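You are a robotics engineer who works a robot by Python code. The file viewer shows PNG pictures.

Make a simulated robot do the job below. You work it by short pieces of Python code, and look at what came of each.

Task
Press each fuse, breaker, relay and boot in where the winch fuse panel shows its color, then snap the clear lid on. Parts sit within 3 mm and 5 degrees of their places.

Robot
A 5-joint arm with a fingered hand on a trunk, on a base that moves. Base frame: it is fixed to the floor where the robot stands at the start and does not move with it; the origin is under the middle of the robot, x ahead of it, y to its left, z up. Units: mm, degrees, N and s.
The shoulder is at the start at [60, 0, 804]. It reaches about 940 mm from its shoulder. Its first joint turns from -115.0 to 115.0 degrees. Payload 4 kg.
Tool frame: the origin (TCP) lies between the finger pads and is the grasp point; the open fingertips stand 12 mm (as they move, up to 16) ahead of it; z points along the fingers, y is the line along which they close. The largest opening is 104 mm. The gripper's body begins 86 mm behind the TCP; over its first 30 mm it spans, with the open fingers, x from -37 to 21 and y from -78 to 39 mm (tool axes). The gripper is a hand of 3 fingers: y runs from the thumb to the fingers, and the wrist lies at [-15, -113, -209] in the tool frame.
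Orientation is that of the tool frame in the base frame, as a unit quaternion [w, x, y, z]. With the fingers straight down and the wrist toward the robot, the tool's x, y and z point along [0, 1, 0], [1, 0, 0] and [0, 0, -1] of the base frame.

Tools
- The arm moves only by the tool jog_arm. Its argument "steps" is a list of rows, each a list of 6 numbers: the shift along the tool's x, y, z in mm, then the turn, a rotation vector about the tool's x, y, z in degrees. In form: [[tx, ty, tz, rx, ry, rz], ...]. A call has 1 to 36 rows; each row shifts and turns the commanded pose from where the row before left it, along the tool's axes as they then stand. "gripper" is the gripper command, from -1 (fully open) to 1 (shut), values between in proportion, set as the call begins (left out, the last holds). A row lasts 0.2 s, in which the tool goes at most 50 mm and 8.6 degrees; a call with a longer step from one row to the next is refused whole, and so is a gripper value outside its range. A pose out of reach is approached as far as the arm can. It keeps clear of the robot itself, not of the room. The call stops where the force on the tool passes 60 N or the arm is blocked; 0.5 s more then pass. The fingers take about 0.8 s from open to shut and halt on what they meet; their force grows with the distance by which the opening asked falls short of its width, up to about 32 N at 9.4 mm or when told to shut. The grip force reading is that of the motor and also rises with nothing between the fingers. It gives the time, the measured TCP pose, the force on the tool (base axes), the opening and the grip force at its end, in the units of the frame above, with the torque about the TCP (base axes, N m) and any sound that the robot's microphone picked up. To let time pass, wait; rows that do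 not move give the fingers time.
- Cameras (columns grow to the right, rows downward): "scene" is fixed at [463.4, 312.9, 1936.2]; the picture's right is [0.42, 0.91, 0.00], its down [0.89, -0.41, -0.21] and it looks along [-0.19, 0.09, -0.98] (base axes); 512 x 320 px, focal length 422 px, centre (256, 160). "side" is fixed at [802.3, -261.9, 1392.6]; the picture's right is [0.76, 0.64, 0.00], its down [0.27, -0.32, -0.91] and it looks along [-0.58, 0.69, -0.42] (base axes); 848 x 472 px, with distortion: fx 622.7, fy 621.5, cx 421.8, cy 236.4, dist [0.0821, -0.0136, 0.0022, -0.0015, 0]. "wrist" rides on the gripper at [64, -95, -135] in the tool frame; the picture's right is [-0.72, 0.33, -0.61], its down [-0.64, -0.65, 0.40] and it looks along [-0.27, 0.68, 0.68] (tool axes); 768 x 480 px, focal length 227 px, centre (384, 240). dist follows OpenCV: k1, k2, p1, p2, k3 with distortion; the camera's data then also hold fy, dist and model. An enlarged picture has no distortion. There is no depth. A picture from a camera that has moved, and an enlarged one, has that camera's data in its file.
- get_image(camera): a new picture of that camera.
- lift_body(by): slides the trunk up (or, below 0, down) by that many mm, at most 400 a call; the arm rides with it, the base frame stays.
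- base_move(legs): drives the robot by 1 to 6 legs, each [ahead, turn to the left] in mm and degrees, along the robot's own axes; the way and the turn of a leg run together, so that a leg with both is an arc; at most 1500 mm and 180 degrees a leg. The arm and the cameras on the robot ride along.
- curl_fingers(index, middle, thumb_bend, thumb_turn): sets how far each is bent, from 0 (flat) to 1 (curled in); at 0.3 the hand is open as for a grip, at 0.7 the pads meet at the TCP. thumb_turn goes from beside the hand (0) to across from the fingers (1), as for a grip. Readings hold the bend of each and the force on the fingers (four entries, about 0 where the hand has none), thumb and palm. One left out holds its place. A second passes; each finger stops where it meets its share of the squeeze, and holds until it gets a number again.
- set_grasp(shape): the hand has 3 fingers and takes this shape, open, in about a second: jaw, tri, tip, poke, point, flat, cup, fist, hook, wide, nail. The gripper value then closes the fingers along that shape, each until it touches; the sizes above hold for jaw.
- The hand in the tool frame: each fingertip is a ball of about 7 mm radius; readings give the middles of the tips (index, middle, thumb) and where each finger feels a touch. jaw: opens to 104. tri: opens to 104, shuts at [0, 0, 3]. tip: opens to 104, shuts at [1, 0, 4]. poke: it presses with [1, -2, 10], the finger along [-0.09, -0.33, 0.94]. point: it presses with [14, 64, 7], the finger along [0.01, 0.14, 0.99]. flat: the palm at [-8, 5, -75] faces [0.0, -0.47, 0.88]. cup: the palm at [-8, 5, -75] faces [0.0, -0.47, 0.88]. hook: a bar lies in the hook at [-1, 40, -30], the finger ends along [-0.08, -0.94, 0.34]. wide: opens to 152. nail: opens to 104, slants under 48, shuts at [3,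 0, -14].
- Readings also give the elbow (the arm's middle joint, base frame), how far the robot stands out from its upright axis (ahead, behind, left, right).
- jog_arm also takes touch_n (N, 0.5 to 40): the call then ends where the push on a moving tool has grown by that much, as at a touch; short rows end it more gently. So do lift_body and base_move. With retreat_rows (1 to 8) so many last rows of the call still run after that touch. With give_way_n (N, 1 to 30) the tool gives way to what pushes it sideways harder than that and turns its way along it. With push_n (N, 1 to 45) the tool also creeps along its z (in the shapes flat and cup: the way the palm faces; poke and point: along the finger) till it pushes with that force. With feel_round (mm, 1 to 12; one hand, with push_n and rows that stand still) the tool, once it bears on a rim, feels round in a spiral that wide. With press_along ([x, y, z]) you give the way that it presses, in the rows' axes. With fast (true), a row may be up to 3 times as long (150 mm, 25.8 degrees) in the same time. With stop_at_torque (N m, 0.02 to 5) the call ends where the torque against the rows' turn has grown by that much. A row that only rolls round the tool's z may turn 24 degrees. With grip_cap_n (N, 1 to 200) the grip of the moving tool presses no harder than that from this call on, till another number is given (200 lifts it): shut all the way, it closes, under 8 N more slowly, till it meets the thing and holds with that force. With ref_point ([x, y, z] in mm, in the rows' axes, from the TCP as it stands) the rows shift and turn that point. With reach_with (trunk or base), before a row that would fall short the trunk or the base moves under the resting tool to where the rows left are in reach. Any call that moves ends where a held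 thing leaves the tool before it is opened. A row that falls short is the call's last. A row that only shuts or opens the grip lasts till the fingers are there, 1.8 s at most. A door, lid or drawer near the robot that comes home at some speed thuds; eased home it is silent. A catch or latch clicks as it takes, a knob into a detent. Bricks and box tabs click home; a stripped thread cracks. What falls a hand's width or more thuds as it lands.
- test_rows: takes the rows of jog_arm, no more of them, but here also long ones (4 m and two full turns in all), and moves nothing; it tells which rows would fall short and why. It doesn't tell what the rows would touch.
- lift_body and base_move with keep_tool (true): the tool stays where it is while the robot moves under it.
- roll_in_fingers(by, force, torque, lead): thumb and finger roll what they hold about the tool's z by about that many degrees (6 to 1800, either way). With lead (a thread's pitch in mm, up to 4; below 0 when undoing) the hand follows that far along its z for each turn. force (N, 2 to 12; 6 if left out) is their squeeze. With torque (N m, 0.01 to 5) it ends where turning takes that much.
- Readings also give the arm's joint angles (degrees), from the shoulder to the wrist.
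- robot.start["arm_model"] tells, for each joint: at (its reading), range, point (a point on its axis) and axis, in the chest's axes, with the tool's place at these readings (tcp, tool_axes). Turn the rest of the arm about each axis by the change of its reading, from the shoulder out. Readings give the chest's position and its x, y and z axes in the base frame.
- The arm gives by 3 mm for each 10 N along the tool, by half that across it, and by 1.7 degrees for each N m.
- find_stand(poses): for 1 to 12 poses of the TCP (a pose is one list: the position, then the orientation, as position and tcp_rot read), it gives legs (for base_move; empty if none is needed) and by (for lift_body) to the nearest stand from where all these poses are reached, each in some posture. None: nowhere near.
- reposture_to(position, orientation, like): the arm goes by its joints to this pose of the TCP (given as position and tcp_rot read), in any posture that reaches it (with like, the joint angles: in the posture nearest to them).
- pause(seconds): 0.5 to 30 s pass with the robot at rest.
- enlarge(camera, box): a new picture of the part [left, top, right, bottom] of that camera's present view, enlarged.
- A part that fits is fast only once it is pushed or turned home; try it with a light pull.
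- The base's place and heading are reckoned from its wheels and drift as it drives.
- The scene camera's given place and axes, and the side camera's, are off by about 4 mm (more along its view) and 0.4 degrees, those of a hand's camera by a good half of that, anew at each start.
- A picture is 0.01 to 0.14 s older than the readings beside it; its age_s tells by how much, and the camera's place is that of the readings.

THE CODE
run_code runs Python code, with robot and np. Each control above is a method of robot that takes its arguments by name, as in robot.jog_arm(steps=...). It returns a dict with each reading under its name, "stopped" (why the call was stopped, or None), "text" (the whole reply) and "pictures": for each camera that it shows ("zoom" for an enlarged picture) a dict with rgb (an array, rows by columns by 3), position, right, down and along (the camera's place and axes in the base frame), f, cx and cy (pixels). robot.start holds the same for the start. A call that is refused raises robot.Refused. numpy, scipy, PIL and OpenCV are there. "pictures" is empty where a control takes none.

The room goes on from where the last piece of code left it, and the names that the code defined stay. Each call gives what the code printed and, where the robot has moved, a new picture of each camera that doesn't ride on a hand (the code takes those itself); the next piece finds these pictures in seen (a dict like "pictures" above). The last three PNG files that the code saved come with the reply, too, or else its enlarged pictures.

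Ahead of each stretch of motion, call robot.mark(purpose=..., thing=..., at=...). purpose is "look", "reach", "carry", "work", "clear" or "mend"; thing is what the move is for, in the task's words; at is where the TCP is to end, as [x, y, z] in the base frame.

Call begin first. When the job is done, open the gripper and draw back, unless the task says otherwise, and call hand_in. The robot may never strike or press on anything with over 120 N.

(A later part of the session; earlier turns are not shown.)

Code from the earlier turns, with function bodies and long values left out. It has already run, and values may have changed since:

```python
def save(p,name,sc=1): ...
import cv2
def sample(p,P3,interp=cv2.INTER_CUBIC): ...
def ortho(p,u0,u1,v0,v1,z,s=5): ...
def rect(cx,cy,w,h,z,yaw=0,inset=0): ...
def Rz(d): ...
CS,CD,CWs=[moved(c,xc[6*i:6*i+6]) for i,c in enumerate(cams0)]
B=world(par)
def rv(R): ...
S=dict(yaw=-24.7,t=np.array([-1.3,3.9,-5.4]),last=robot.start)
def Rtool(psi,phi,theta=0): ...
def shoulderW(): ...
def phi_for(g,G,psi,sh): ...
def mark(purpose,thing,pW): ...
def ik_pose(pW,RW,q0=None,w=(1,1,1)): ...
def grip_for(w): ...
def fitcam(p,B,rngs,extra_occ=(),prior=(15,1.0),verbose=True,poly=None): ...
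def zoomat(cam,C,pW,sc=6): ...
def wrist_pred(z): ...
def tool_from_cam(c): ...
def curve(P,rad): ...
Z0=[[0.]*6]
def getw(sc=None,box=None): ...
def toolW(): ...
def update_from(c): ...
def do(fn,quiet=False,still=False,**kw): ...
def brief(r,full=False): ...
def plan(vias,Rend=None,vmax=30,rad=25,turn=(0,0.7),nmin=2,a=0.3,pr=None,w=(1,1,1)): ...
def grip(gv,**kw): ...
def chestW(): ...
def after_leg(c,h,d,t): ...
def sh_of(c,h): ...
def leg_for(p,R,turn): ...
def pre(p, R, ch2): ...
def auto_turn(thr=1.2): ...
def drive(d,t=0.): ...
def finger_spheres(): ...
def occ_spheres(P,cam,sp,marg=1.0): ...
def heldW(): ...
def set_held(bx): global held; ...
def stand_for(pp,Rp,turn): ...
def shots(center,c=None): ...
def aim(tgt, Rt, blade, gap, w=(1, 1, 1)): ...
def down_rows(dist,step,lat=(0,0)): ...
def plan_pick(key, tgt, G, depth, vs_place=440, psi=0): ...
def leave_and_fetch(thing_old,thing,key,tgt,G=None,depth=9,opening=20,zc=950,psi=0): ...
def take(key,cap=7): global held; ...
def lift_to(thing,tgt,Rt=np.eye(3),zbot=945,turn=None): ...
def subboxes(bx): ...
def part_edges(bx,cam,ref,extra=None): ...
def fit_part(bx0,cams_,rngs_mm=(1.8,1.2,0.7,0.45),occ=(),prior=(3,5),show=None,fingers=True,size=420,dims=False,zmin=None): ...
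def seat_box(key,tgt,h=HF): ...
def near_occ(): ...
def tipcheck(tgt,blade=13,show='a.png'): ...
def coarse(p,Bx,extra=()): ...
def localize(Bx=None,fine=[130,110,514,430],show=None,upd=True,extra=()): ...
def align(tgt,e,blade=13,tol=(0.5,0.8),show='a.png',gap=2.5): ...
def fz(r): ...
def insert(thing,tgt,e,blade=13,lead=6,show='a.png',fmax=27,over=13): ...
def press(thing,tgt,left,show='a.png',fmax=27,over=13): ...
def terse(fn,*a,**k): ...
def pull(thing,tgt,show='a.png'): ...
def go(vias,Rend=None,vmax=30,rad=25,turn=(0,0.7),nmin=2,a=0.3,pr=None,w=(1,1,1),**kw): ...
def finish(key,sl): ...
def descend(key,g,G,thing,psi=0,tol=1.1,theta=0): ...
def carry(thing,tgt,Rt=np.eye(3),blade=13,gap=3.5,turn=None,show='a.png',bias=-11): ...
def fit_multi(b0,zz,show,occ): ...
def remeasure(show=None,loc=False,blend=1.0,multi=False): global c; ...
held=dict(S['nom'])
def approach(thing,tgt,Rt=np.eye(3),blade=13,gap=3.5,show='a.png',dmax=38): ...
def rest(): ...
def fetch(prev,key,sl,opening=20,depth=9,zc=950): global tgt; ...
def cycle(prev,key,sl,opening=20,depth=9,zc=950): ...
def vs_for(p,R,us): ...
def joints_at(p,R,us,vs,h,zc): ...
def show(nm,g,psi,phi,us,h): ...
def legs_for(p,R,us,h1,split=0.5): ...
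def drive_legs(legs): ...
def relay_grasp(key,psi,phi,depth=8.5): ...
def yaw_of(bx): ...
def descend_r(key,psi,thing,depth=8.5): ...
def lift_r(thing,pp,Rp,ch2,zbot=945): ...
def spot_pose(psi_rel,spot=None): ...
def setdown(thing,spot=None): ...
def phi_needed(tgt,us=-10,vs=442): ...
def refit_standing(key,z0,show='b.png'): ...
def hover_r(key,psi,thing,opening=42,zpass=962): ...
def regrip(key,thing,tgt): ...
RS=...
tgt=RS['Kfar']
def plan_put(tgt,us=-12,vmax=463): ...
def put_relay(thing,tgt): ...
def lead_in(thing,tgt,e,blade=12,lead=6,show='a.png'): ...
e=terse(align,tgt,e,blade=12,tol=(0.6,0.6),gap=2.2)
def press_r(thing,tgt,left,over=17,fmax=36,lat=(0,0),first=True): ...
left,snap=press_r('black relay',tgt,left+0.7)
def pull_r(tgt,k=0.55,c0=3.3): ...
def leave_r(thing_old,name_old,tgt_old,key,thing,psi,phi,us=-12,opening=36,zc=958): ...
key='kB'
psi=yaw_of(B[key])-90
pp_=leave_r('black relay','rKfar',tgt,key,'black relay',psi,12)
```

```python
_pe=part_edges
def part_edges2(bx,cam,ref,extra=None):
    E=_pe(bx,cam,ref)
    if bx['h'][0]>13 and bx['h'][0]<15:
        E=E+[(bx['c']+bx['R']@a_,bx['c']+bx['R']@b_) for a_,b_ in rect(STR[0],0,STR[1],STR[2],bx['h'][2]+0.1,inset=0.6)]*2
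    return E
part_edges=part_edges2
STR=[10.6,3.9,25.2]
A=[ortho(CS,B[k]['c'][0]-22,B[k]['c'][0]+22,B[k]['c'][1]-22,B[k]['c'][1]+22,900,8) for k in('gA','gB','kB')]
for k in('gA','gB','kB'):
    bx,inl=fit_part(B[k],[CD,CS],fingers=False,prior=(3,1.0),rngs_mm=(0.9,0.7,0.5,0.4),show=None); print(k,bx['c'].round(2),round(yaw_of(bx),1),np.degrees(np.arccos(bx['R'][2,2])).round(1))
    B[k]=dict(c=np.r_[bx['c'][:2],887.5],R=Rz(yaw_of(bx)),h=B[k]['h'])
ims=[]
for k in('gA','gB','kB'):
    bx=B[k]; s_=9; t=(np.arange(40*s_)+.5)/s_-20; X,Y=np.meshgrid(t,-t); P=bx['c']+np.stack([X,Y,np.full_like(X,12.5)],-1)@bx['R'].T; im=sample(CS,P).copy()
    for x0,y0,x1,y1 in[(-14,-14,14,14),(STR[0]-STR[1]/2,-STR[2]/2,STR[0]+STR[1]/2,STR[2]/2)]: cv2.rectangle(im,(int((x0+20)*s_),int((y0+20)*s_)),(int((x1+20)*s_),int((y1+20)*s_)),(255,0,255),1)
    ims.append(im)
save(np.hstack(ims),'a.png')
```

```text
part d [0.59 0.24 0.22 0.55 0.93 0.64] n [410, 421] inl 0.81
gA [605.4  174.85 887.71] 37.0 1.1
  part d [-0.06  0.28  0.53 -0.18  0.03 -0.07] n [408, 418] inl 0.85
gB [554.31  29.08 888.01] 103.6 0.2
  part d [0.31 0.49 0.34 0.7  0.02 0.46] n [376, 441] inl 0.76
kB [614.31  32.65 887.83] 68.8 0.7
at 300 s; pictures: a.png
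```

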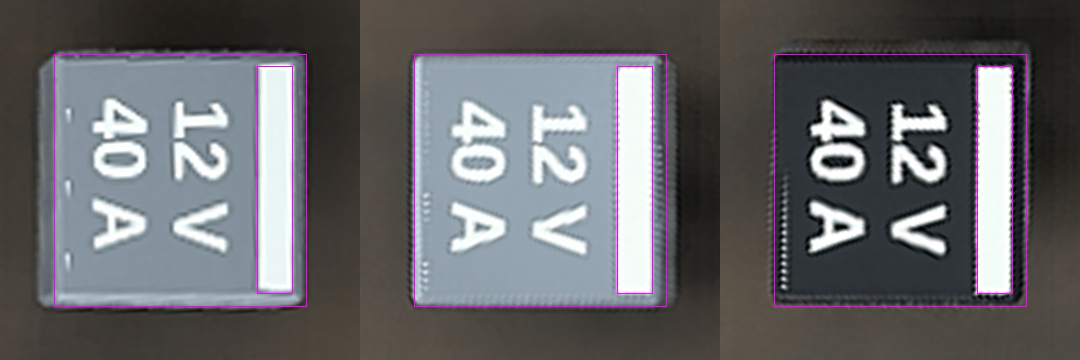

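```python
G_R=np.array([-2,-0.3,3.5])
def descend(key,g,G,thing,psi=0,tol=1.1,theta=0,**kw):
    sh,h=shoulderW(); phi=phi_for(g,G,psi,sh); Rg=Rtool(psi,phi); pg=g-Rg@G; p0,_=toolW()
    mark('reach',thing,pg)
    go([pg+[0,0,min(28,0.62*(p0[2]-pg[2]))],pg],Rg,vmax=18,rad=15,turn=(0,0.5),quiet=True,**kw)
    localize(); e=Rz(-psi)@(pg-toolW()[0]); print('  phi %.1f at grasp, off'%phi,e.round(2))
    if abs(e[0])>tol or abs(e[1])>2.2 or abs(e[2])>2:
        go([toolW()[0]+Rz(psi)@(e*0.8)],None,vmax=3,nmin=1,quiet=True); localize(); print('  off',(Rz(-psi)@(pg-toolW()[0])).round(2))
    return pg,Rg
def descend_r(key,psi,thing,depth=8.5,**kw):
    bx=B[key]; g=bx['c']+[0,0,bx['h'][2]-depth]
    return descend(key,g,G_R,thing,psi=psi,tol=1.4,**kw)
def step1(key,psi,thing,psi_set):
    descend_r(key,psi,thing,gripper=grip_for(40)); take(key,cap=7.9); remeasure('a.png',loc=True); print('  seat in hand',held['c'].round(1),rv(heldW()['R']@Rz(-yaw_of(heldW()))).round(1))
    pp,Rp=spot_pose(psi_set); legs,ch2=legs_for(pp,Rp,-12,77,0.6); vs=sh_of(*ch2)[1]
    q=joints_at(pp,Rp,-12,vs,77,917)[0]; print('  stand',legs,vs,q); assert vs<455 and q[0]<109.5
    lift_r(thing,pp,Rp,ch2,zbot=936); drive_legs(legs); remeasure('a.png',loc=True)
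    return setdown(thing)
psi=yaw_of(B[key])-90
bx=terse(step1,key,psi,'black relay',43)
```

```text
loc 8.4/4.5 inl 0.87 0.80  shift [-0.29 -0.35  0.18] rot [-0.34 -0.02 -0.43]
  phi 11.6 at grasp, off [ 0.15  0.43 -0.18]
t=303.4 W=[614.7  33.5 895.4] F=[ 0.9 -0.5 -0.4] w=24.5 ff=7.9 sh=[-11.  78.] h=88.9 stopped=None | mean force: [-0.02, -0.26, 0.02]
  loc 8.7/4.5 inl 0.87 0.85  shift [-0.04  0.04 -0.04] rot [-0.01 -0.01 -0.01]
  part d [ 0.5  -0.28  0.34  1.13  0.68  0.06] n [326, 341] inl 0.85
  held c [-2.4   0.41  7.36] W c [614.77  32.4  887.79] W rot [ 1.38 -0.08 68.9 ]
  seat in hand [-2.4  0.4  7.4] [1.1 0.7 0. ]
  stand [[241.02118428169092, 10.69589172073767], [160.68078952112728, -22.564488027747068]] 476.6908974295613 [111.2  -7.8 132.4  16.   16.7]

Traceback (most recent call last):
  File "code66", line 21, in <module>
    bx=terse(step1,key,psi,'black relay',43)
  File "code39", line 15, in terse
    with contextlib.redirect_stdout(buf): out=fn(*a,**k)
                                              ~~^^^^^^^^
  File "code66", line 17, in step1
    q=joints_at(pp,Rp,-12,vs,77,917)[0]; print('  stand',legs,vs,q); assert vs<455 and q[0]<109.5
                                                                            ^^^^^^^^^^^^^^^^^^^^^
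AssertionError
at 303 s; pictures: scene, side, a.png
```

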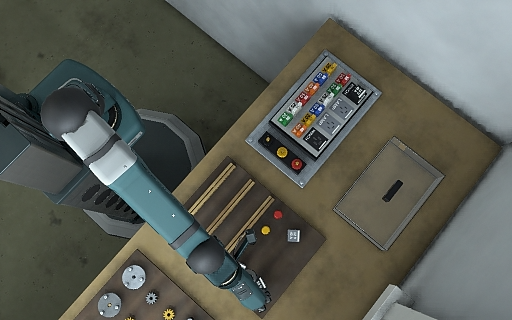

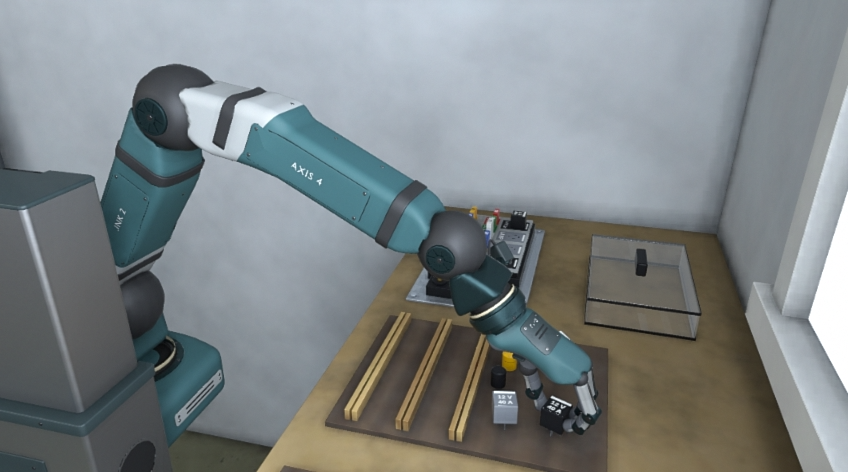

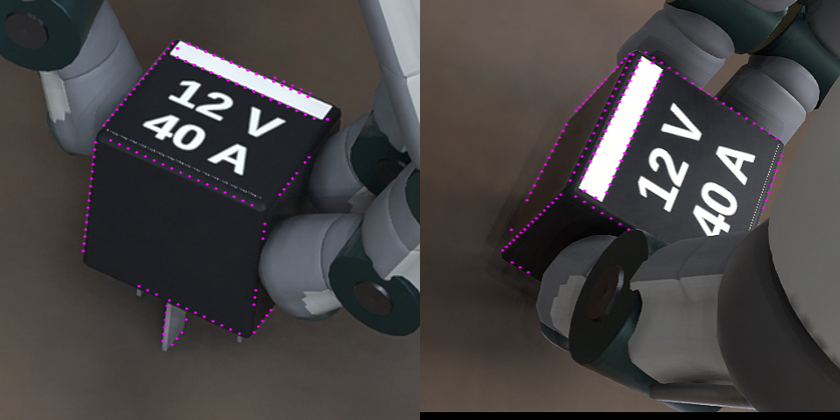

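```python
def step1b(thing,lo=38):
    for ps in np.arange(lo,60,0.5):
        pp,Rp=spot_pose(ps)
        if vs_for(pp,Rp,-12)<443: break
    legs,ch2=legs_for(pp,Rp,-12,78,0.6); vs=sh_of(*ch2)[1]
    q=joints_at(pp,Rp,-12,vs,78,917)[0]; print('  stand',ps,np.round(legs,1).tolist(),vs,q); assert vs<455 and q[0]<109.8
    lift_r(thing,pp,Rp,ch2,zbot=936); drive_legs(legs); remeasure('a.png',loc=True)
    return setdown(thing)
bx=terse(step1b,'black relay'); print(yaw_of(bx))
```

```text
stand 47.0 [[219.7, 10.3], [146.5, -21.2]] 441.83343402940704 [108.2 -10.7 135.1  16.2  16.7]
   legs asked [[219.7, 10.3], [146.5, -21.2]]
  aim rot left [ 0.   -0.    1.51]
  TIP gap 3.8 tilt 0.6
t=312.4 W=[357.6 256.6 886.5] F=[ 0.7 -0.1  1.2] w=24.8 ff=7.3 sh=[-19. 442.] h=78.9 stopped=stopped in row 4: the force on the tool changed by as much as was asked; the 
  TIP gap -0.2 tilt 0.7 [0.7, 0.2, 1.2]
46.07758226135701
at 312 s; pictures: scene, side, a.png
```

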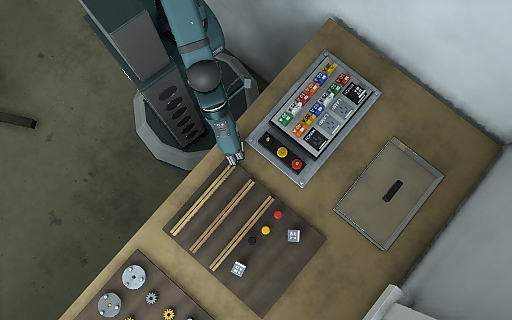

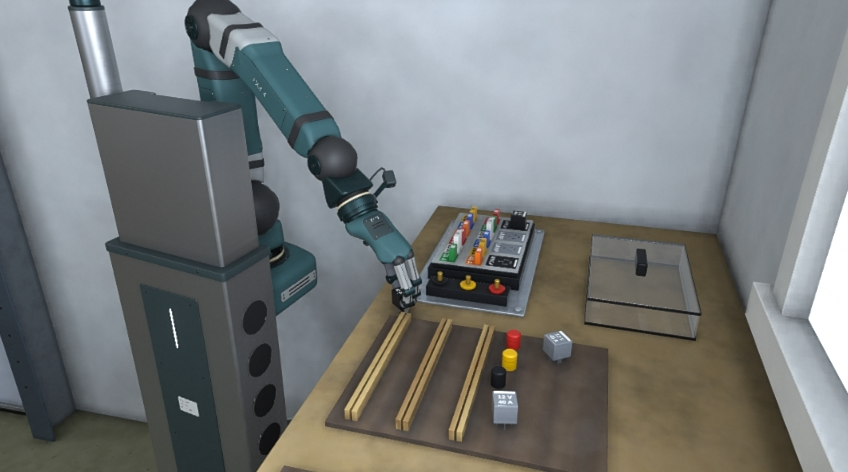

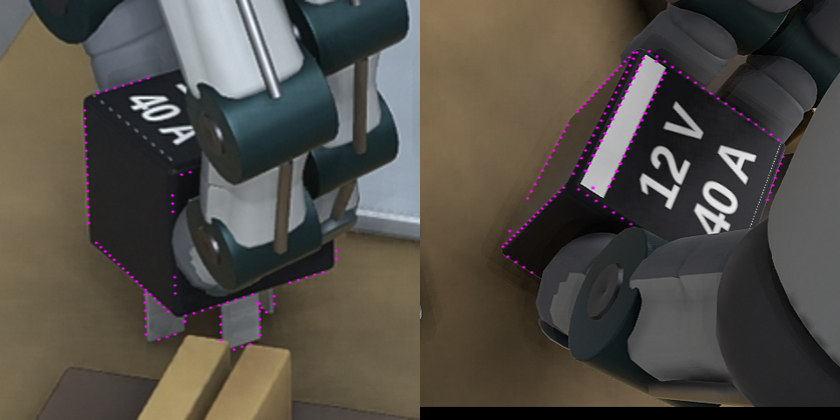

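```python
def refit_standing(key,z0,show='b.png'):
    b0=B[key]; zz=[zoomat('side',CD,b0['c']),zoomat('scene',CS,b0['c'])]
    occ=[b_ for k,b_ in B.items() if k!=key and k not in('tray','plate') and np.linalg.norm(b_['c']-b0['c'])<150]
    bx,inl=fit_part(b0,zz,fingers=False,show=show,occ=occ,prior=(3,2.5)); tilt=np.degrees(np.arccos(bx['R'][2,2]))
    print('  seat',bx['c'].round(2),'yaw %.1f tilt %.1f inl %.2f'%(yaw_of(bx),tilt,inl)); assert inl>0.62 and tilt<3
    B[key]=dict(c=np.r_[bx['c'][:2],z0+12+b0['h'][2]],R=Rz(yaw_of(bx)),h=b0['h'])
def regrip(key,thing,tgt,extra_phi=0):
    bx=heldW(); B[key]=dict(c=bx['c'],R=Rz(yaw_of(bx)),h=bx['h']); p0=toolW()[0]
    mark('clear',thing,np.r_[p0[:2],946])
    r=do(robot.jog_arm,steps=Z0+Z0+plan([np.r_[p0[:2],946]],None,vmax=22),gripper=grip_for(40),grip_cap_n=200); S['tool']=S['goal']
    psi=yaw_of(B[key]); g,pg,Rg=relay_grasp(key,psi,phi_needed(tgt)+extra_phi)
    legs,ch2=legs_for(pg,Rg,-12,90,0.4); mark('reach',thing,pg); drive_legs(legs); refit_standing(key,854.6)
def step2(key,thing,tgt,extra_phi=0):
    regrip(key,thing,tgt,extra_phi); psi=yaw_of(B[key])
    hover_r(key,psi,thing); descend_r(key,psi,thing); take(key,cap=7.9); remeasure('a.png',loc=True)
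    return put_relay(thing,tgt)
tgt=RS['Knear']; e=terse(step2,key,'black relay',tgt); print(rv(heldW()['R']).round(1))
```

```text
legs asked [[-236.8, 18.9], [-355.2, -7.8]]
  seat [357.76 254.16 879.35] yaw 47.4 tilt 0.9 inl 0.82
  phi -1.4 at grasp, off [-0.19 -0.59 -0.93]
  stand [ -7. 386. 915.] [[533.3, 0.0]]
  stand [-14. 407. 916.] [[552.8, 1.2]]
   legs asked [[552.8, 1.2]]
  stand off by -20
  aim rot left [-1.56  0.01 -0.12]
  TIP off [-0.13 -0.51  3.07]
[-1.3 -0.2  1.6]
at 334 s; pictures: scene, side, b.png, a.png
```

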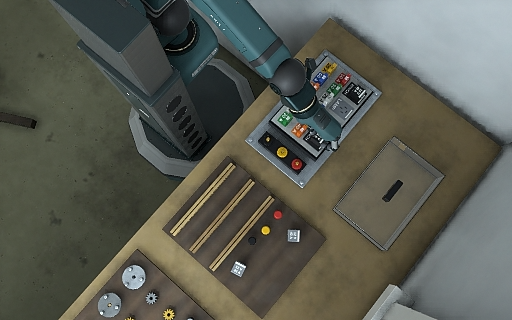

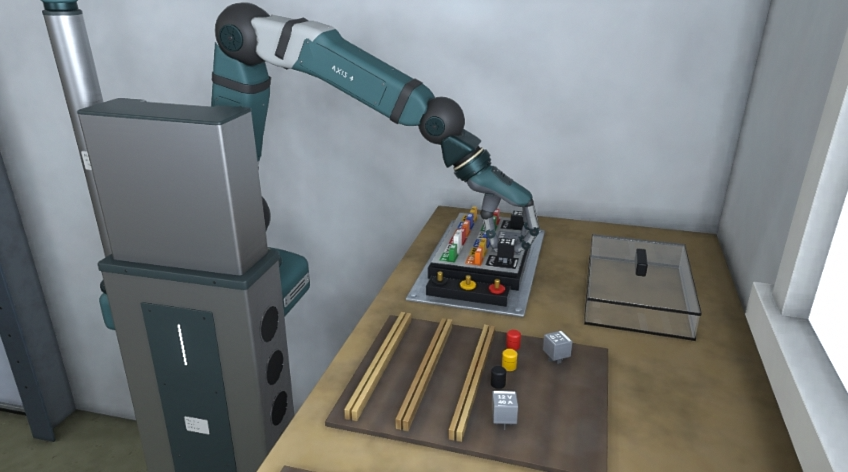

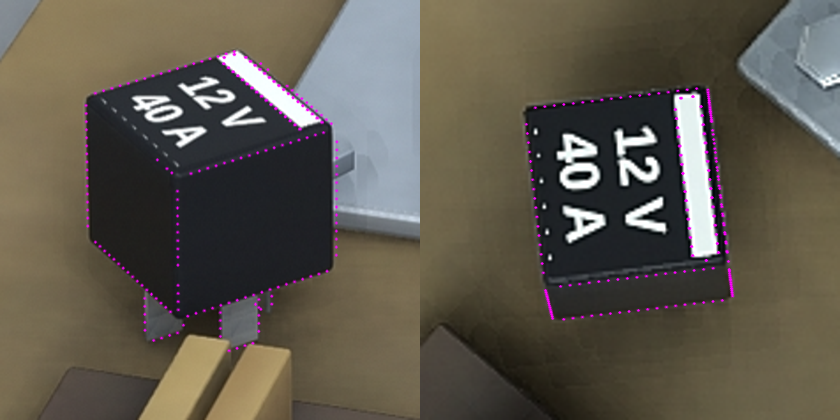

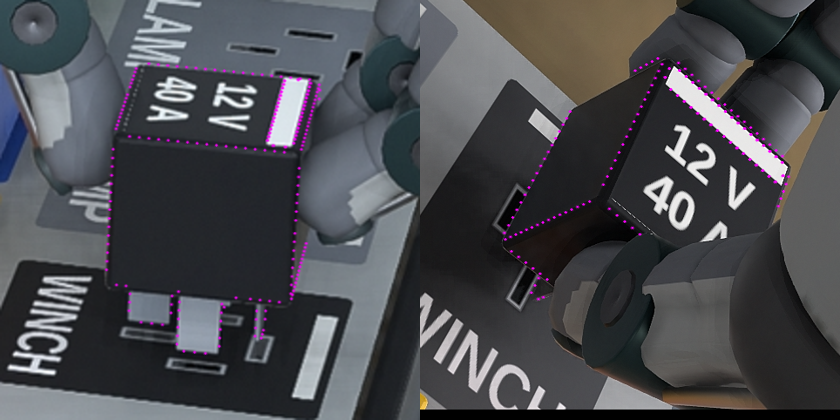

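```python
def seat_relay(thing,tgt,e):
    e=align(tgt,e,blade=12,tol=(0.7,0.7),gap=2.4); assert abs(e[0])<0.85 and abs(e[1])<0.85
    left=lead_in(thing,tgt,e); assert left<9.8,'not in'
    left,snap=press_r(thing,tgt,left+0.4); assert snap and left<0.9
    pull_r(tgt,c0=2.8)
terse(seat_relay,'black relay',tgt,e)
```

```text
t=335.6 W=[500.7 401.5 921.9] F=[ 0.  -0.4  0.5] w=22.5 ff=8.1 sh=[-15. 405.] h=90.6 stopped=stopped in row 4: the force on the tool changed by as much as was asked; the commanded pose now lies on the row's line, as far along as the tool got | stopped in row 4: the force on the tool changed by as much as was asked; the commanded pose now lies on the row's line, as far along as the tool got
  loc 7.9/5.0 inl 0.87 0.70  shift [ 0.01  0.25 -0.14] rot [-0.11 -0.16  0.05]
  part d [ 0.09  0.32 -0.23 -0.12 -0.75 -1.47] n [433, 331] inl 0.81
  held c [-2.11 -1.45  7.74] W c [499.48 399.2  914.11] W rot [-1.41 -0.93  0.19]
  LEFT 10.6 F [0.2, -0.4, 0.5] seat [-0.   0.8] [-1.4 -0.9  0.2]

Traceback (most recent call last):
  File "code69", line 7, in <module>
    terse(seat_relay,'black relay',tgt,e)
    ~~~~~^^^^^^^^^^^^^^^^^^^^^^^^^^^^^^^^
  File "code39", line 15, in terse
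    with contextlib.redirect_stdout(buf): out=fn(*a,**k)
                                              ~~^^^^^^^^
  File "code69", line 4, in seat_relay
    left=lead_in(thing,tgt,e); assert left<9.8,'not in'
                                      ^^^^^^^^
AssertionError: not in
at 336 s; pictures: scene, side, a.png
```

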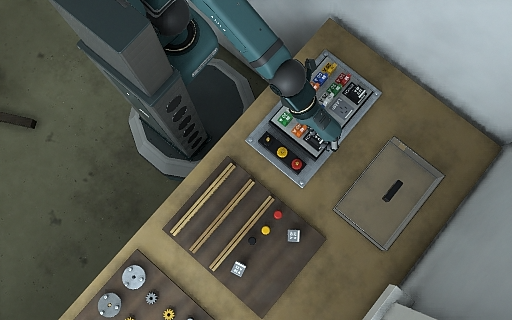

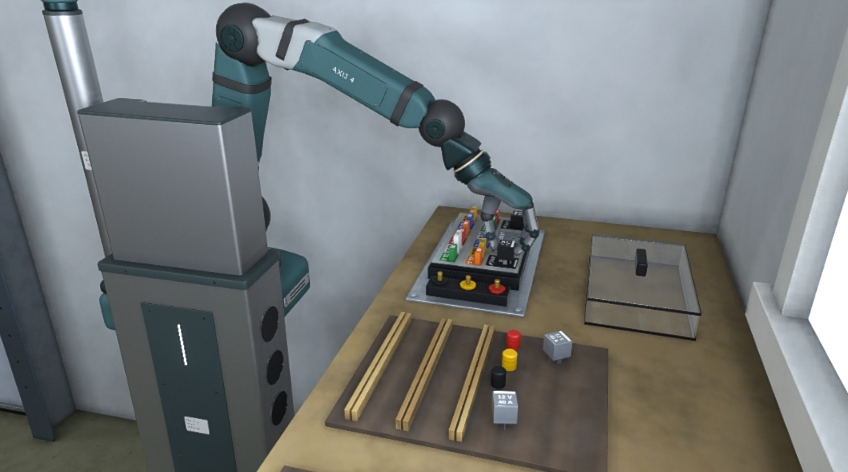

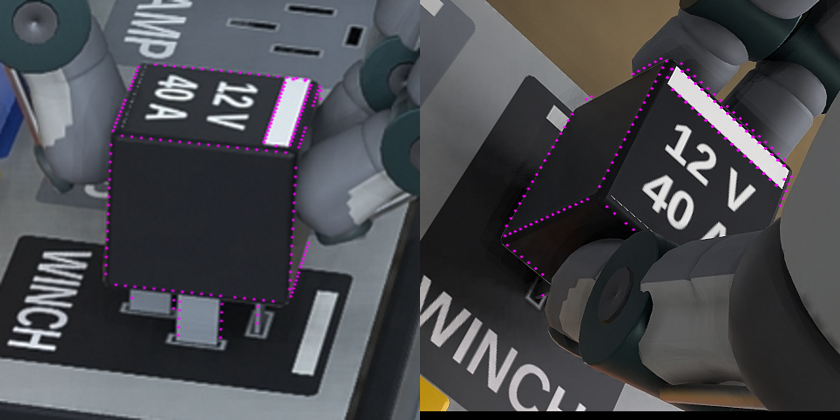

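```python
def rest():
    r=do(robot.jog_arm,steps=down_rows(5,2.5,lat=(-0.2,-0.2)),touch_n=7)
    bx=remeasure('a.png',loc=True); left=bx['c'][2]-bx['h'][2]-tgt[2]; print('  LEFT %.1f'%left,r['wrist_force']); assert left<9.9
    left,snap=press_r('black relay',tgt,left-fz(r)*0.4+0.4); assert snap and left<0.9
    pull_r(tgt,c0=2.8)
terse(rest)
```

```text
LEFT 8.8 [0.3, -0.7, 4.7]
t=338.8 W=[501.4 401.1 909.5] F=[-2.7  1.8 32.5] w=21.5 ff=31.4 sh=[-18. 403.] h=90.7 stopped=None | heard: snap
  LEFT 0.6 snap True seat [0.3 0.4] [-0.2 -0.8 -0.8]
  PULL -5.5 N, left 0.6 seat [0.3 0.3] [-0.3 -0.7 -0.8]
at 340 s; pictures: scene, side, a.png
```

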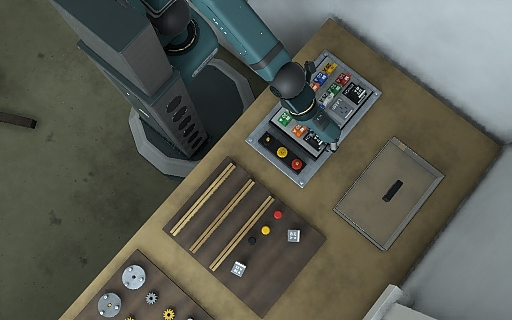

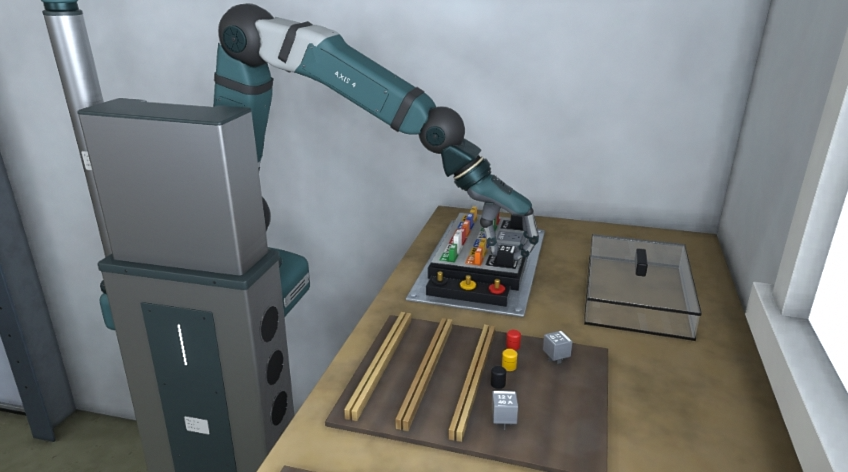

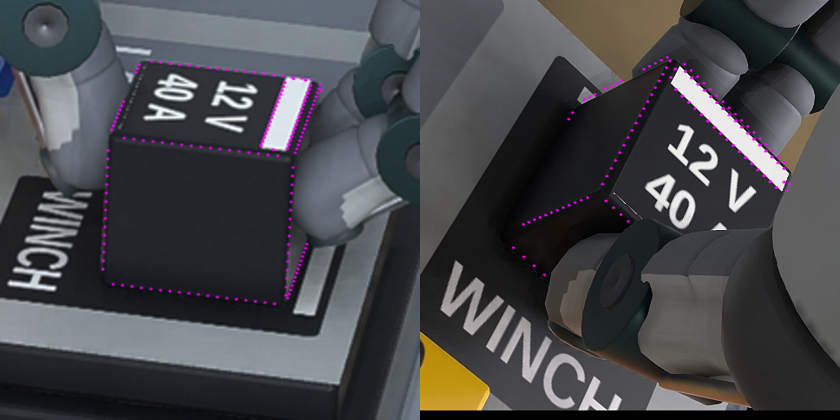

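```python
key='gB'; psi=yaw_of(B[key])-90
def run():
    pp_=leave_r('black relay','rKnear',tgt,key,'grey relay',psi,13.5); assert not pp_
    hover_r(key,psi,'grey relay',opening=41)
    descend_r(key,psi,'grey relay'); take(key,cap=7.9); remeasure('a.png',loc=True)
    return step1b('grey relay')
bx=terse(run); print(yaw_of(bx))
```

```text
legs asked [[-741.3, 0.0]]
  phi 14.1 at grasp, off [ 0.27 -0.75  0.98]
  stand 41.0 [[475.6, 6.1], [317.1, -18.7]] 441.05089387642084 [108.4 -10.6 135.5  15.3  21.3]
   legs asked [[475.6, 6.1], [317.1, -18.7]]
  aim rot left [ 0.   -0.    3.57]
  TIP gap 3.4 tilt 0.1
t=364.4 W=[359.6 254.5 886.2] F=[-0.7 -0.2  1.2] w=25.2 ff=7.7 sh=[-10. 431.] h=77.7 stopped=stopped in row 4: the force on the tool changed by as much as was asked; the 
  TIP gap -0.2 tilt 1.1 [-0.6, -0.5, 1.2]
41.26162039005029
at 364 s; pictures: scene, side, a.png
```

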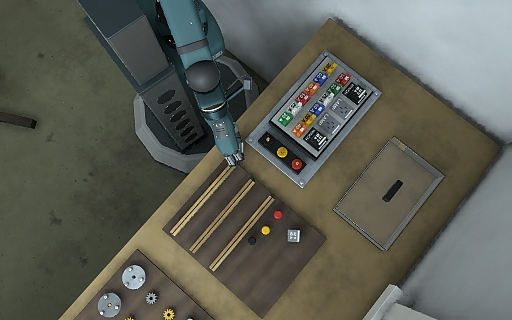

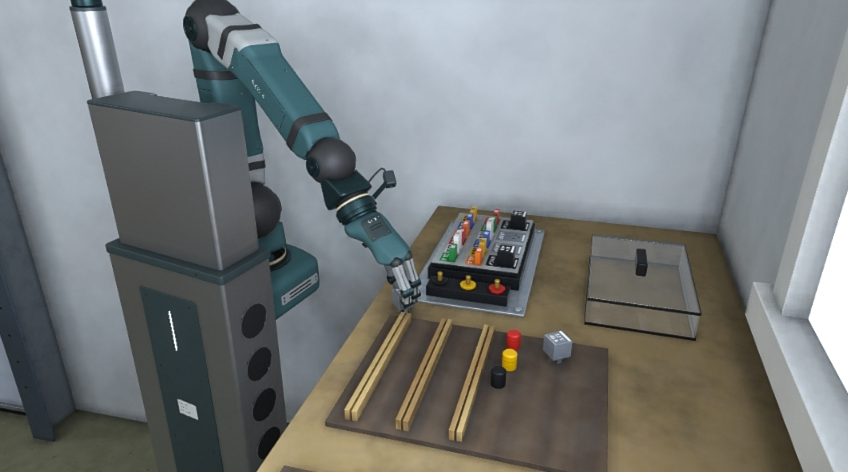

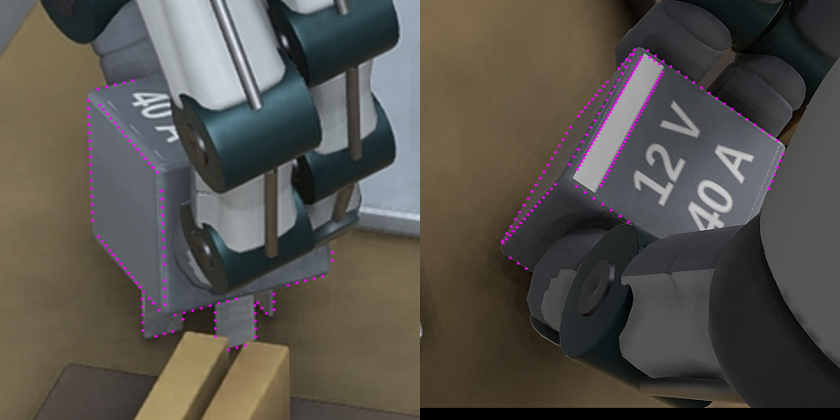

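```python
tgt=RS['G2']; e=terse(step2,key,'grey relay',tgt,extra_phi=1.5); print(rv(heldW()['R']).round(1))
```

```text
legs asked [[-250.9, 19.0], [-376.4, -6.7]]
  seat [358.26 253.28 879.52] yaw 41.1 tilt 0.4 inl 0.71
  phi 5.6 at grasp, off [0.09 0.19 0.61]
  stand [-14. 439. 919.] [[630.5, 0.0]]
  stand [-14. 430. 918.] [[619.2, 0.0]]
   legs asked [[619.2, 0.0]]
  stand off by 4
  aim rot left [0.25 0.   0.02]
  TIP off [-0.41 -0.71  3.31]
[ 1.   0.4 -0.4]
at 388 s; pictures: scene, side, b.png, a.png
```

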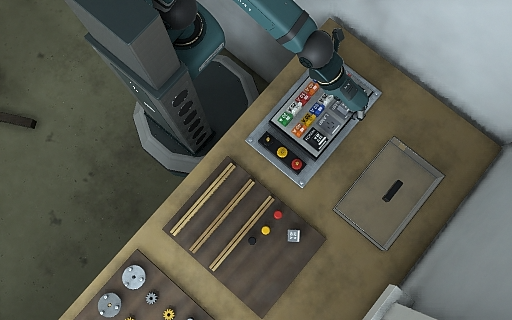

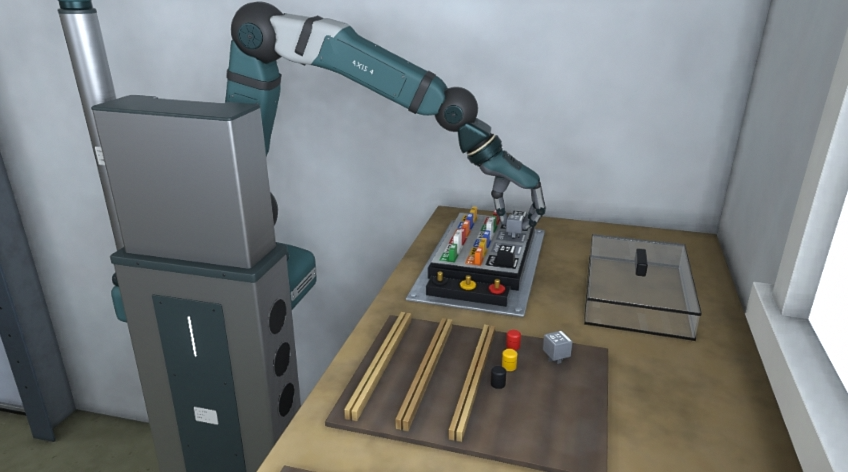

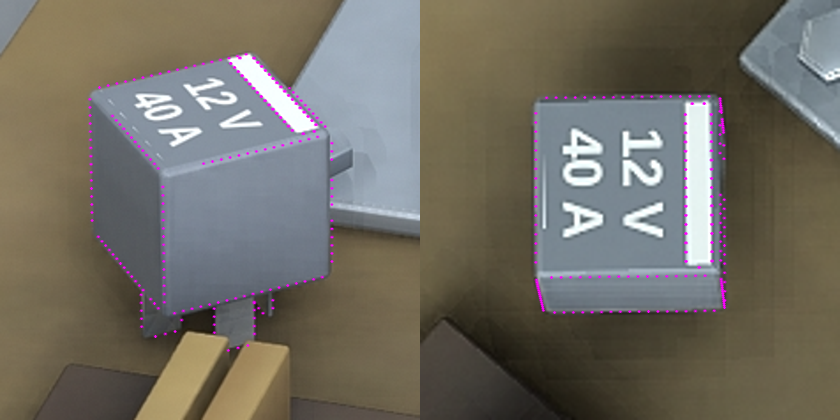

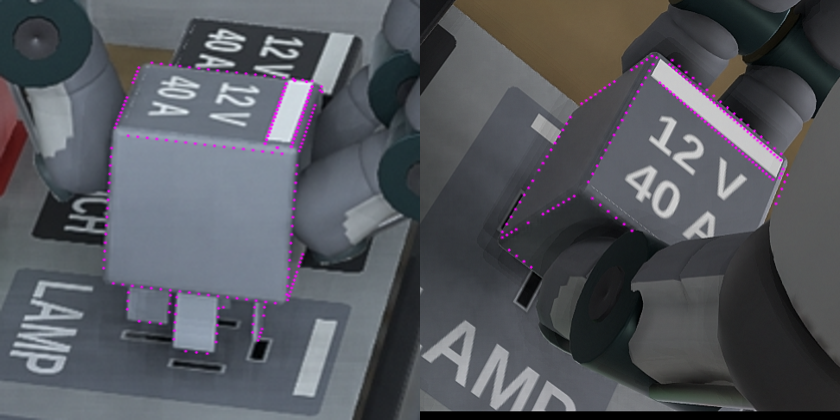

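```python
def lead_in(thing,tgt,e,blade=12,lead=6,show='a.png'):
    mark('work',thing,toolW()[0]-[0,0,e[2]+blade])
    r=do(robot.jog_arm,steps=down_rows(e[2]+lead,3,lat=-0.8*e[:2]),touch_n=6,quiet=True)
    bx=remeasure(show,loc=True); left=bx['c'][2]-bx['h'][2]-tgt[2]; print('  LEFT %.1f'%left,'F',r['wrist_force'],'seat',(bx['c']-tgt)[:2].round(1),rv(bx['R']).round(1)); return left
def seat_relay(thing,tgt,e):
    e=align(tgt,e,blade=12,tol=(0.8,0.8),gap=2.4); assert abs(e[0])<0.85 and abs(e[1])<0.85
    left=lead_in(thing,tgt,e); assert left<9.9,'not in'
    left,snap=press_r(thing,tgt,left-fz(S['last'])*0.4+0.4); assert snap and left<1.0
    pull_r(tgt,c0=2.6)
terse(seat_relay,'grey relay',tgt,e)
```

```text
LEFT 8.8 F [-0.9, -0.6, 3.3] seat [0.5 0.2] [ 1.   0.7 -0.8]
t=391.1 W=[500.4 505.7 907.7] F=[-2.5 -0.6 31.7] w=21.3 ff=32.2 sh=[-16. 430.] h=90.2 stopped=None | heard: snap
  LEFT 0.8 snap True seat [ 0.2 -0. ] [ 1.2 -0.3 -1. ]
  PULL -1.7 N, left 0.8 seat [0.2 0.3] [-0.6 -0.1 -1.2]
at 392 s; pictures: scene, side, a.png
```

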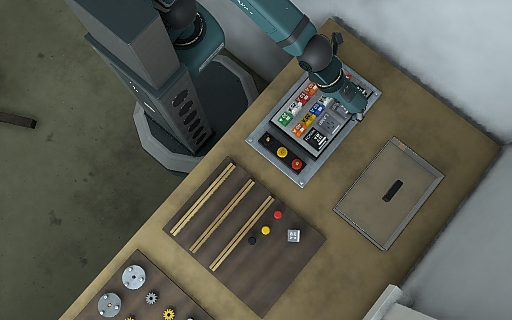

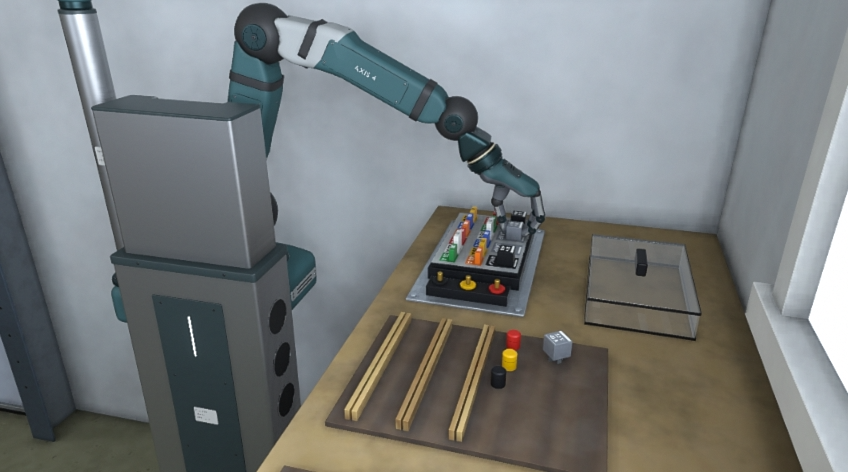

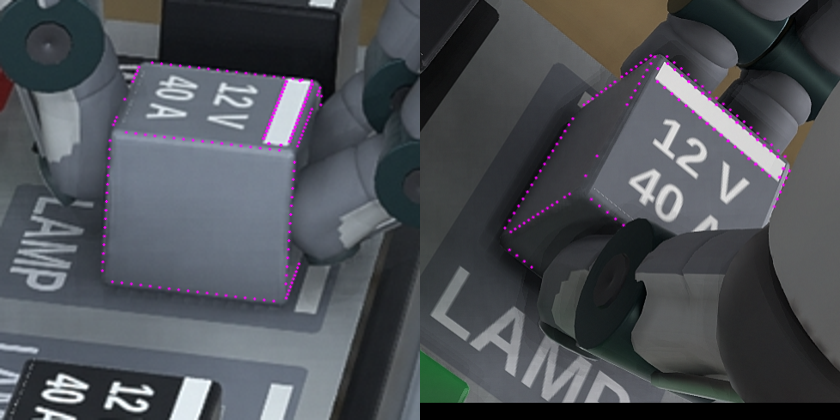

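```python
key='gA'; psi=yaw_of(B[key])
def run():
    r=do(robot.jog_arm,steps=down_rows(-1.5,-3)); print('  PULL',r['wrist_force'])
    pp_=leave_r('grey relay','rG2',RS['G2'],key,'grey relay',psi,0.5,us=-8,opening=33); assert not pp_
    hover_r(key,psi,'grey relay',opening=41)
    descend_r(key,psi,'grey relay'); take(key,cap=7.9); remeasure('a.png',loc=True)
    return put_relay('grey relay',RS['G1'])
e=terse(run); tgt=RS['G1']; print(rv(heldW()['R']).round(1))
```

```text
t=392.6 W=[501.7 507.6 909.4] F=[ 0.2 -2.9 -4.6] w=20.2 ff=31.8 sh=[-16. 431.] h=90.1 stopped=None
  PULL [1.3, -2.6, -4.6]
   legs asked [[-751.9, 0.0]]
t=399.1 W=[ 496.7 -241.9  959.8] F=[-0.4 -0.1 -0.4] w=33.7 ff=0.1 sh=[ -19. -313.] h=89.5 stopped=None
  loc 8.2/6.2 inl 0.92 0.82  shift [ 4.24 -5.96  0.03] rot [-0.08 -0.11 -0.06]

Traceback (most recent call last):
  File "code66", line 13, in descend_r
    return descend(key,g,G_R,thing,psi=psi,tol=1.4,**kw)
  File "code66", line 6, in descend
    go([pg+[0,0,min(28,0.62*(p0[2]-pg[2]))],pg],Rg,vmax=18,rad=15,turn=(0,0.5),quiet=True,**kw)
    ~~^^^^^^^^^^^^^^^^^^^^^^^^^^^^^^^^^^^^^^^^^^^^^^^^^^^^^^^^^^^^^^^^^^^^^^^^^^^^^^^^^^^^^^^^^
  File "code42", line 3, in go
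    rows=plan(vias,Rend,vmax,rad,turn,nmin,a,pr,w); r=do(robot.jog_arm,steps=rows,**kw)
  File "code21", line 29, in plan
    assert e<0.5 and -17.9<q[1] and 2<q[2]<147 and abs(q[0])<111.5,('reach',q,e)
           ^^^^^^^^^^^^^^^^^^^^^^^^^^^^^^^^^^^^^^^^^^^^^^^^^^^^^^^
AssertionError: ('reach', array([52.31562743, 65.66084103, 12.29627985, 60.66809912,  0.42401391]), np.float64(0.6339159742176435))
at 403 s; pictures: scene, side, 1400_zoom.png, 1401_zoom.png, 1402_zoom.png
```

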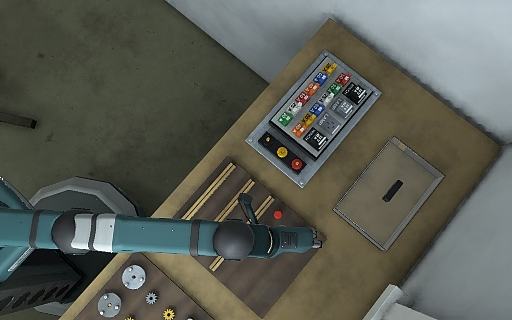

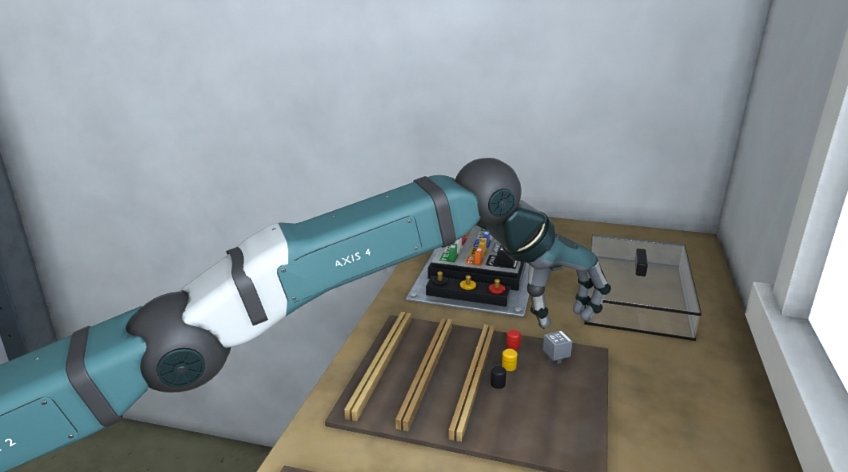

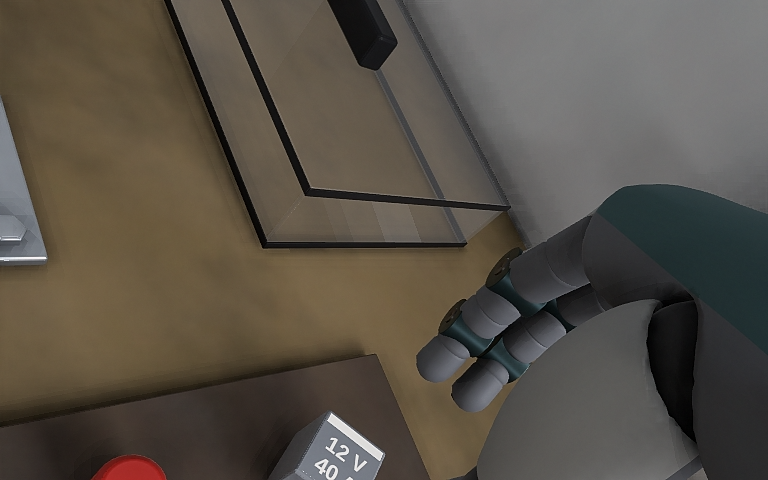

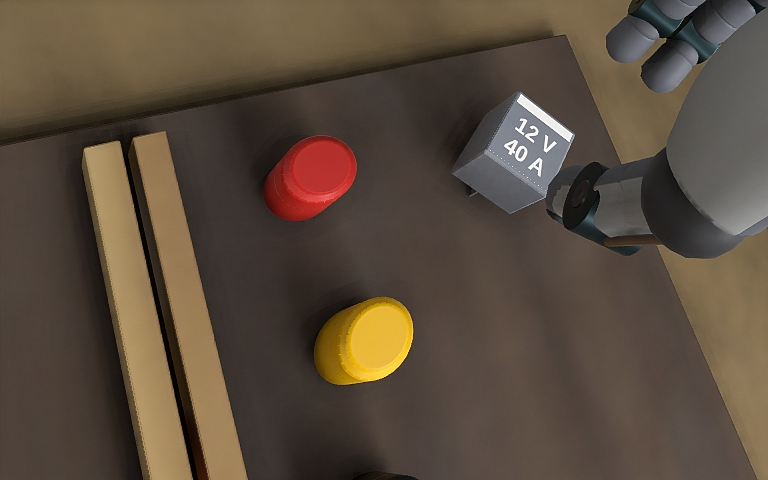

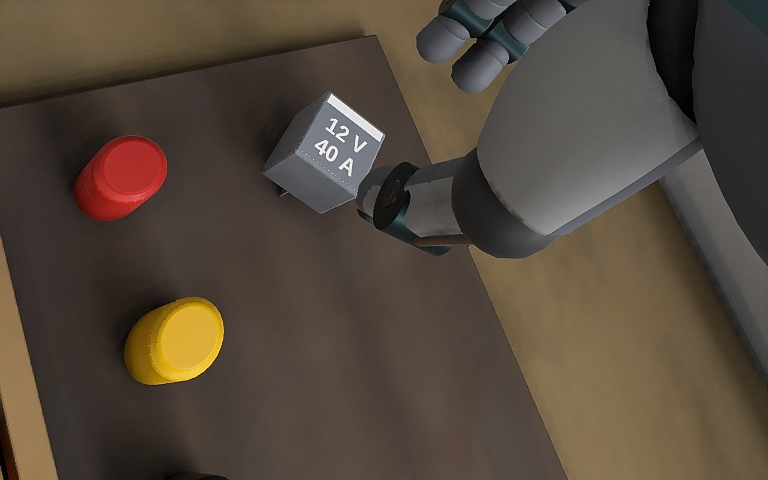

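```python
r=S['last']; print(r['joint angles'],r['trunk travel left (down, up)'],r['stopped']); sh,h=shoulderW(); print(sh,h,toolW()[0],np.linalg.norm((toolW()[0]-sh)[:2]))
g=B[key]['c']+[0,0,4]; phi=phi_for(g,G_R,psi,sh); Rg=Rtool(psi,phi); pg=g-Rg@G_R; print(phi,pg,ik_pose(pg,Rg,[52,50,40,50,0]))
print(ik_pose(*toolW(),[52,50,40,50,0]))
save(np.zeros((8,8,3),np.uint8),'a.png')
```

```text
[52.6, 65.2, 0.0, 12.4, 0.0, 60.6, 0.4] [-435.0, 555.0] None
[ -15.06690331 -320.1621962   917.93570255] 89.58899825319031 [608.66954104 170.6736468  941.04031596] 793.7045903767083
0.4366772873228152 [604.4465167  176.60926699 895.01514111] (array([51.99368491, 68.54992317, 12.29644394, 60.3559798 ,  0.83003482]), array([-0.08892607,  0.11270577, -0.03889828, -1.78906796,  0.08639426,
        0.07628394]))
(array([52.4959221 , 65.21086583, 12.2960401 , 60.42117881,  0.31351206]), array([-0.00778992,  0.00653346, -0.00332129, -0.12521796,  0.11759527,
       -0.07387533]))
at 403 s; pictures: a.png
```

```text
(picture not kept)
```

```python
def run():
    mark('reach','grey relay',pg)
    do(robot.base_move,legs=[[48.,0.]],keep_tool=True); localize(); print('  stand',shoulderW(),toolW()[0],S['last']['joint angles'])
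    descend_r(key,psi,'grey relay'); print('  stand',S['last']['joint angles'],toolW()[1][:,2].round(3))
    take(key,cap=7.9); remeasure('a.png',loc=True); print('  seat',rv(heldW()['R']).round(1),held['c'].round(1))
terse(run)
```

```text
t=403.1 W=[608.7 170.7 941.2] F=[-0.5  0.2  0.6] w=39.6 ff=0.0 sh=[ -15. -320.] h=89.6 stopped=None | cut short: leg 1
  loc 8.7/6.6 inl 0.92 0.84  shift [ 0.    0.09 -0.11] rot [-0.12 -0.11  0.02]
  stand (array([ -14.9537058 , -320.20986585,  917.83147573]), np.float64(89.59961006335055)) [608.67045383 170.76569561 941.13308915] [52.6, 65.2, 0.0, 12.4, 0.0, 60.5, 0.4]

Traceback (most recent call last):
  File "code66", line 13, in descend_r
    return descend(key,g,G_R,thing,psi=psi,tol=1.4,**kw)
  File "code66", line 6, in descend
    go([pg+[0,0,min(28,0.62*(p0[2]-pg[2]))],pg],Rg,vmax=18,rad=15,turn=(0,0.5),quiet=True,**kw)
    ~~^^^^^^^^^^^^^^^^^^^^^^^^^^^^^^^^^^^^^^^^^^^^^^^^^^^^^^^^^^^^^^^^^^^^^^^^^^^^^^^^^^^^^^^^^
  File "code42", line 3, in go
    rows=plan(vias,Rend,vmax,rad,turn,nmin,a,pr,w); r=do(robot.jog_arm,steps=rows,**kw)
  File "code21", line 29, in plan
    assert e<0.5 and -17.9<q[1] and 2<q[2]<147 and abs(q[0])<111.5,('reach',q,e)
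           ^^^^^^^^^^^^^^^^^^^^^^^^^^^^^^^^^^^^^^^^^^^^^^^^^^^^^^^
AssertionError: ('reach', array([52.31587515, 65.64942368, 12.29621857, 60.67195942,  0.43768188]), np.float64(0.6279695460742687))
at 403 s; pictures: scene, side, 1407_zoom.png, 1408_zoom.png, 1409_zoom.png
```

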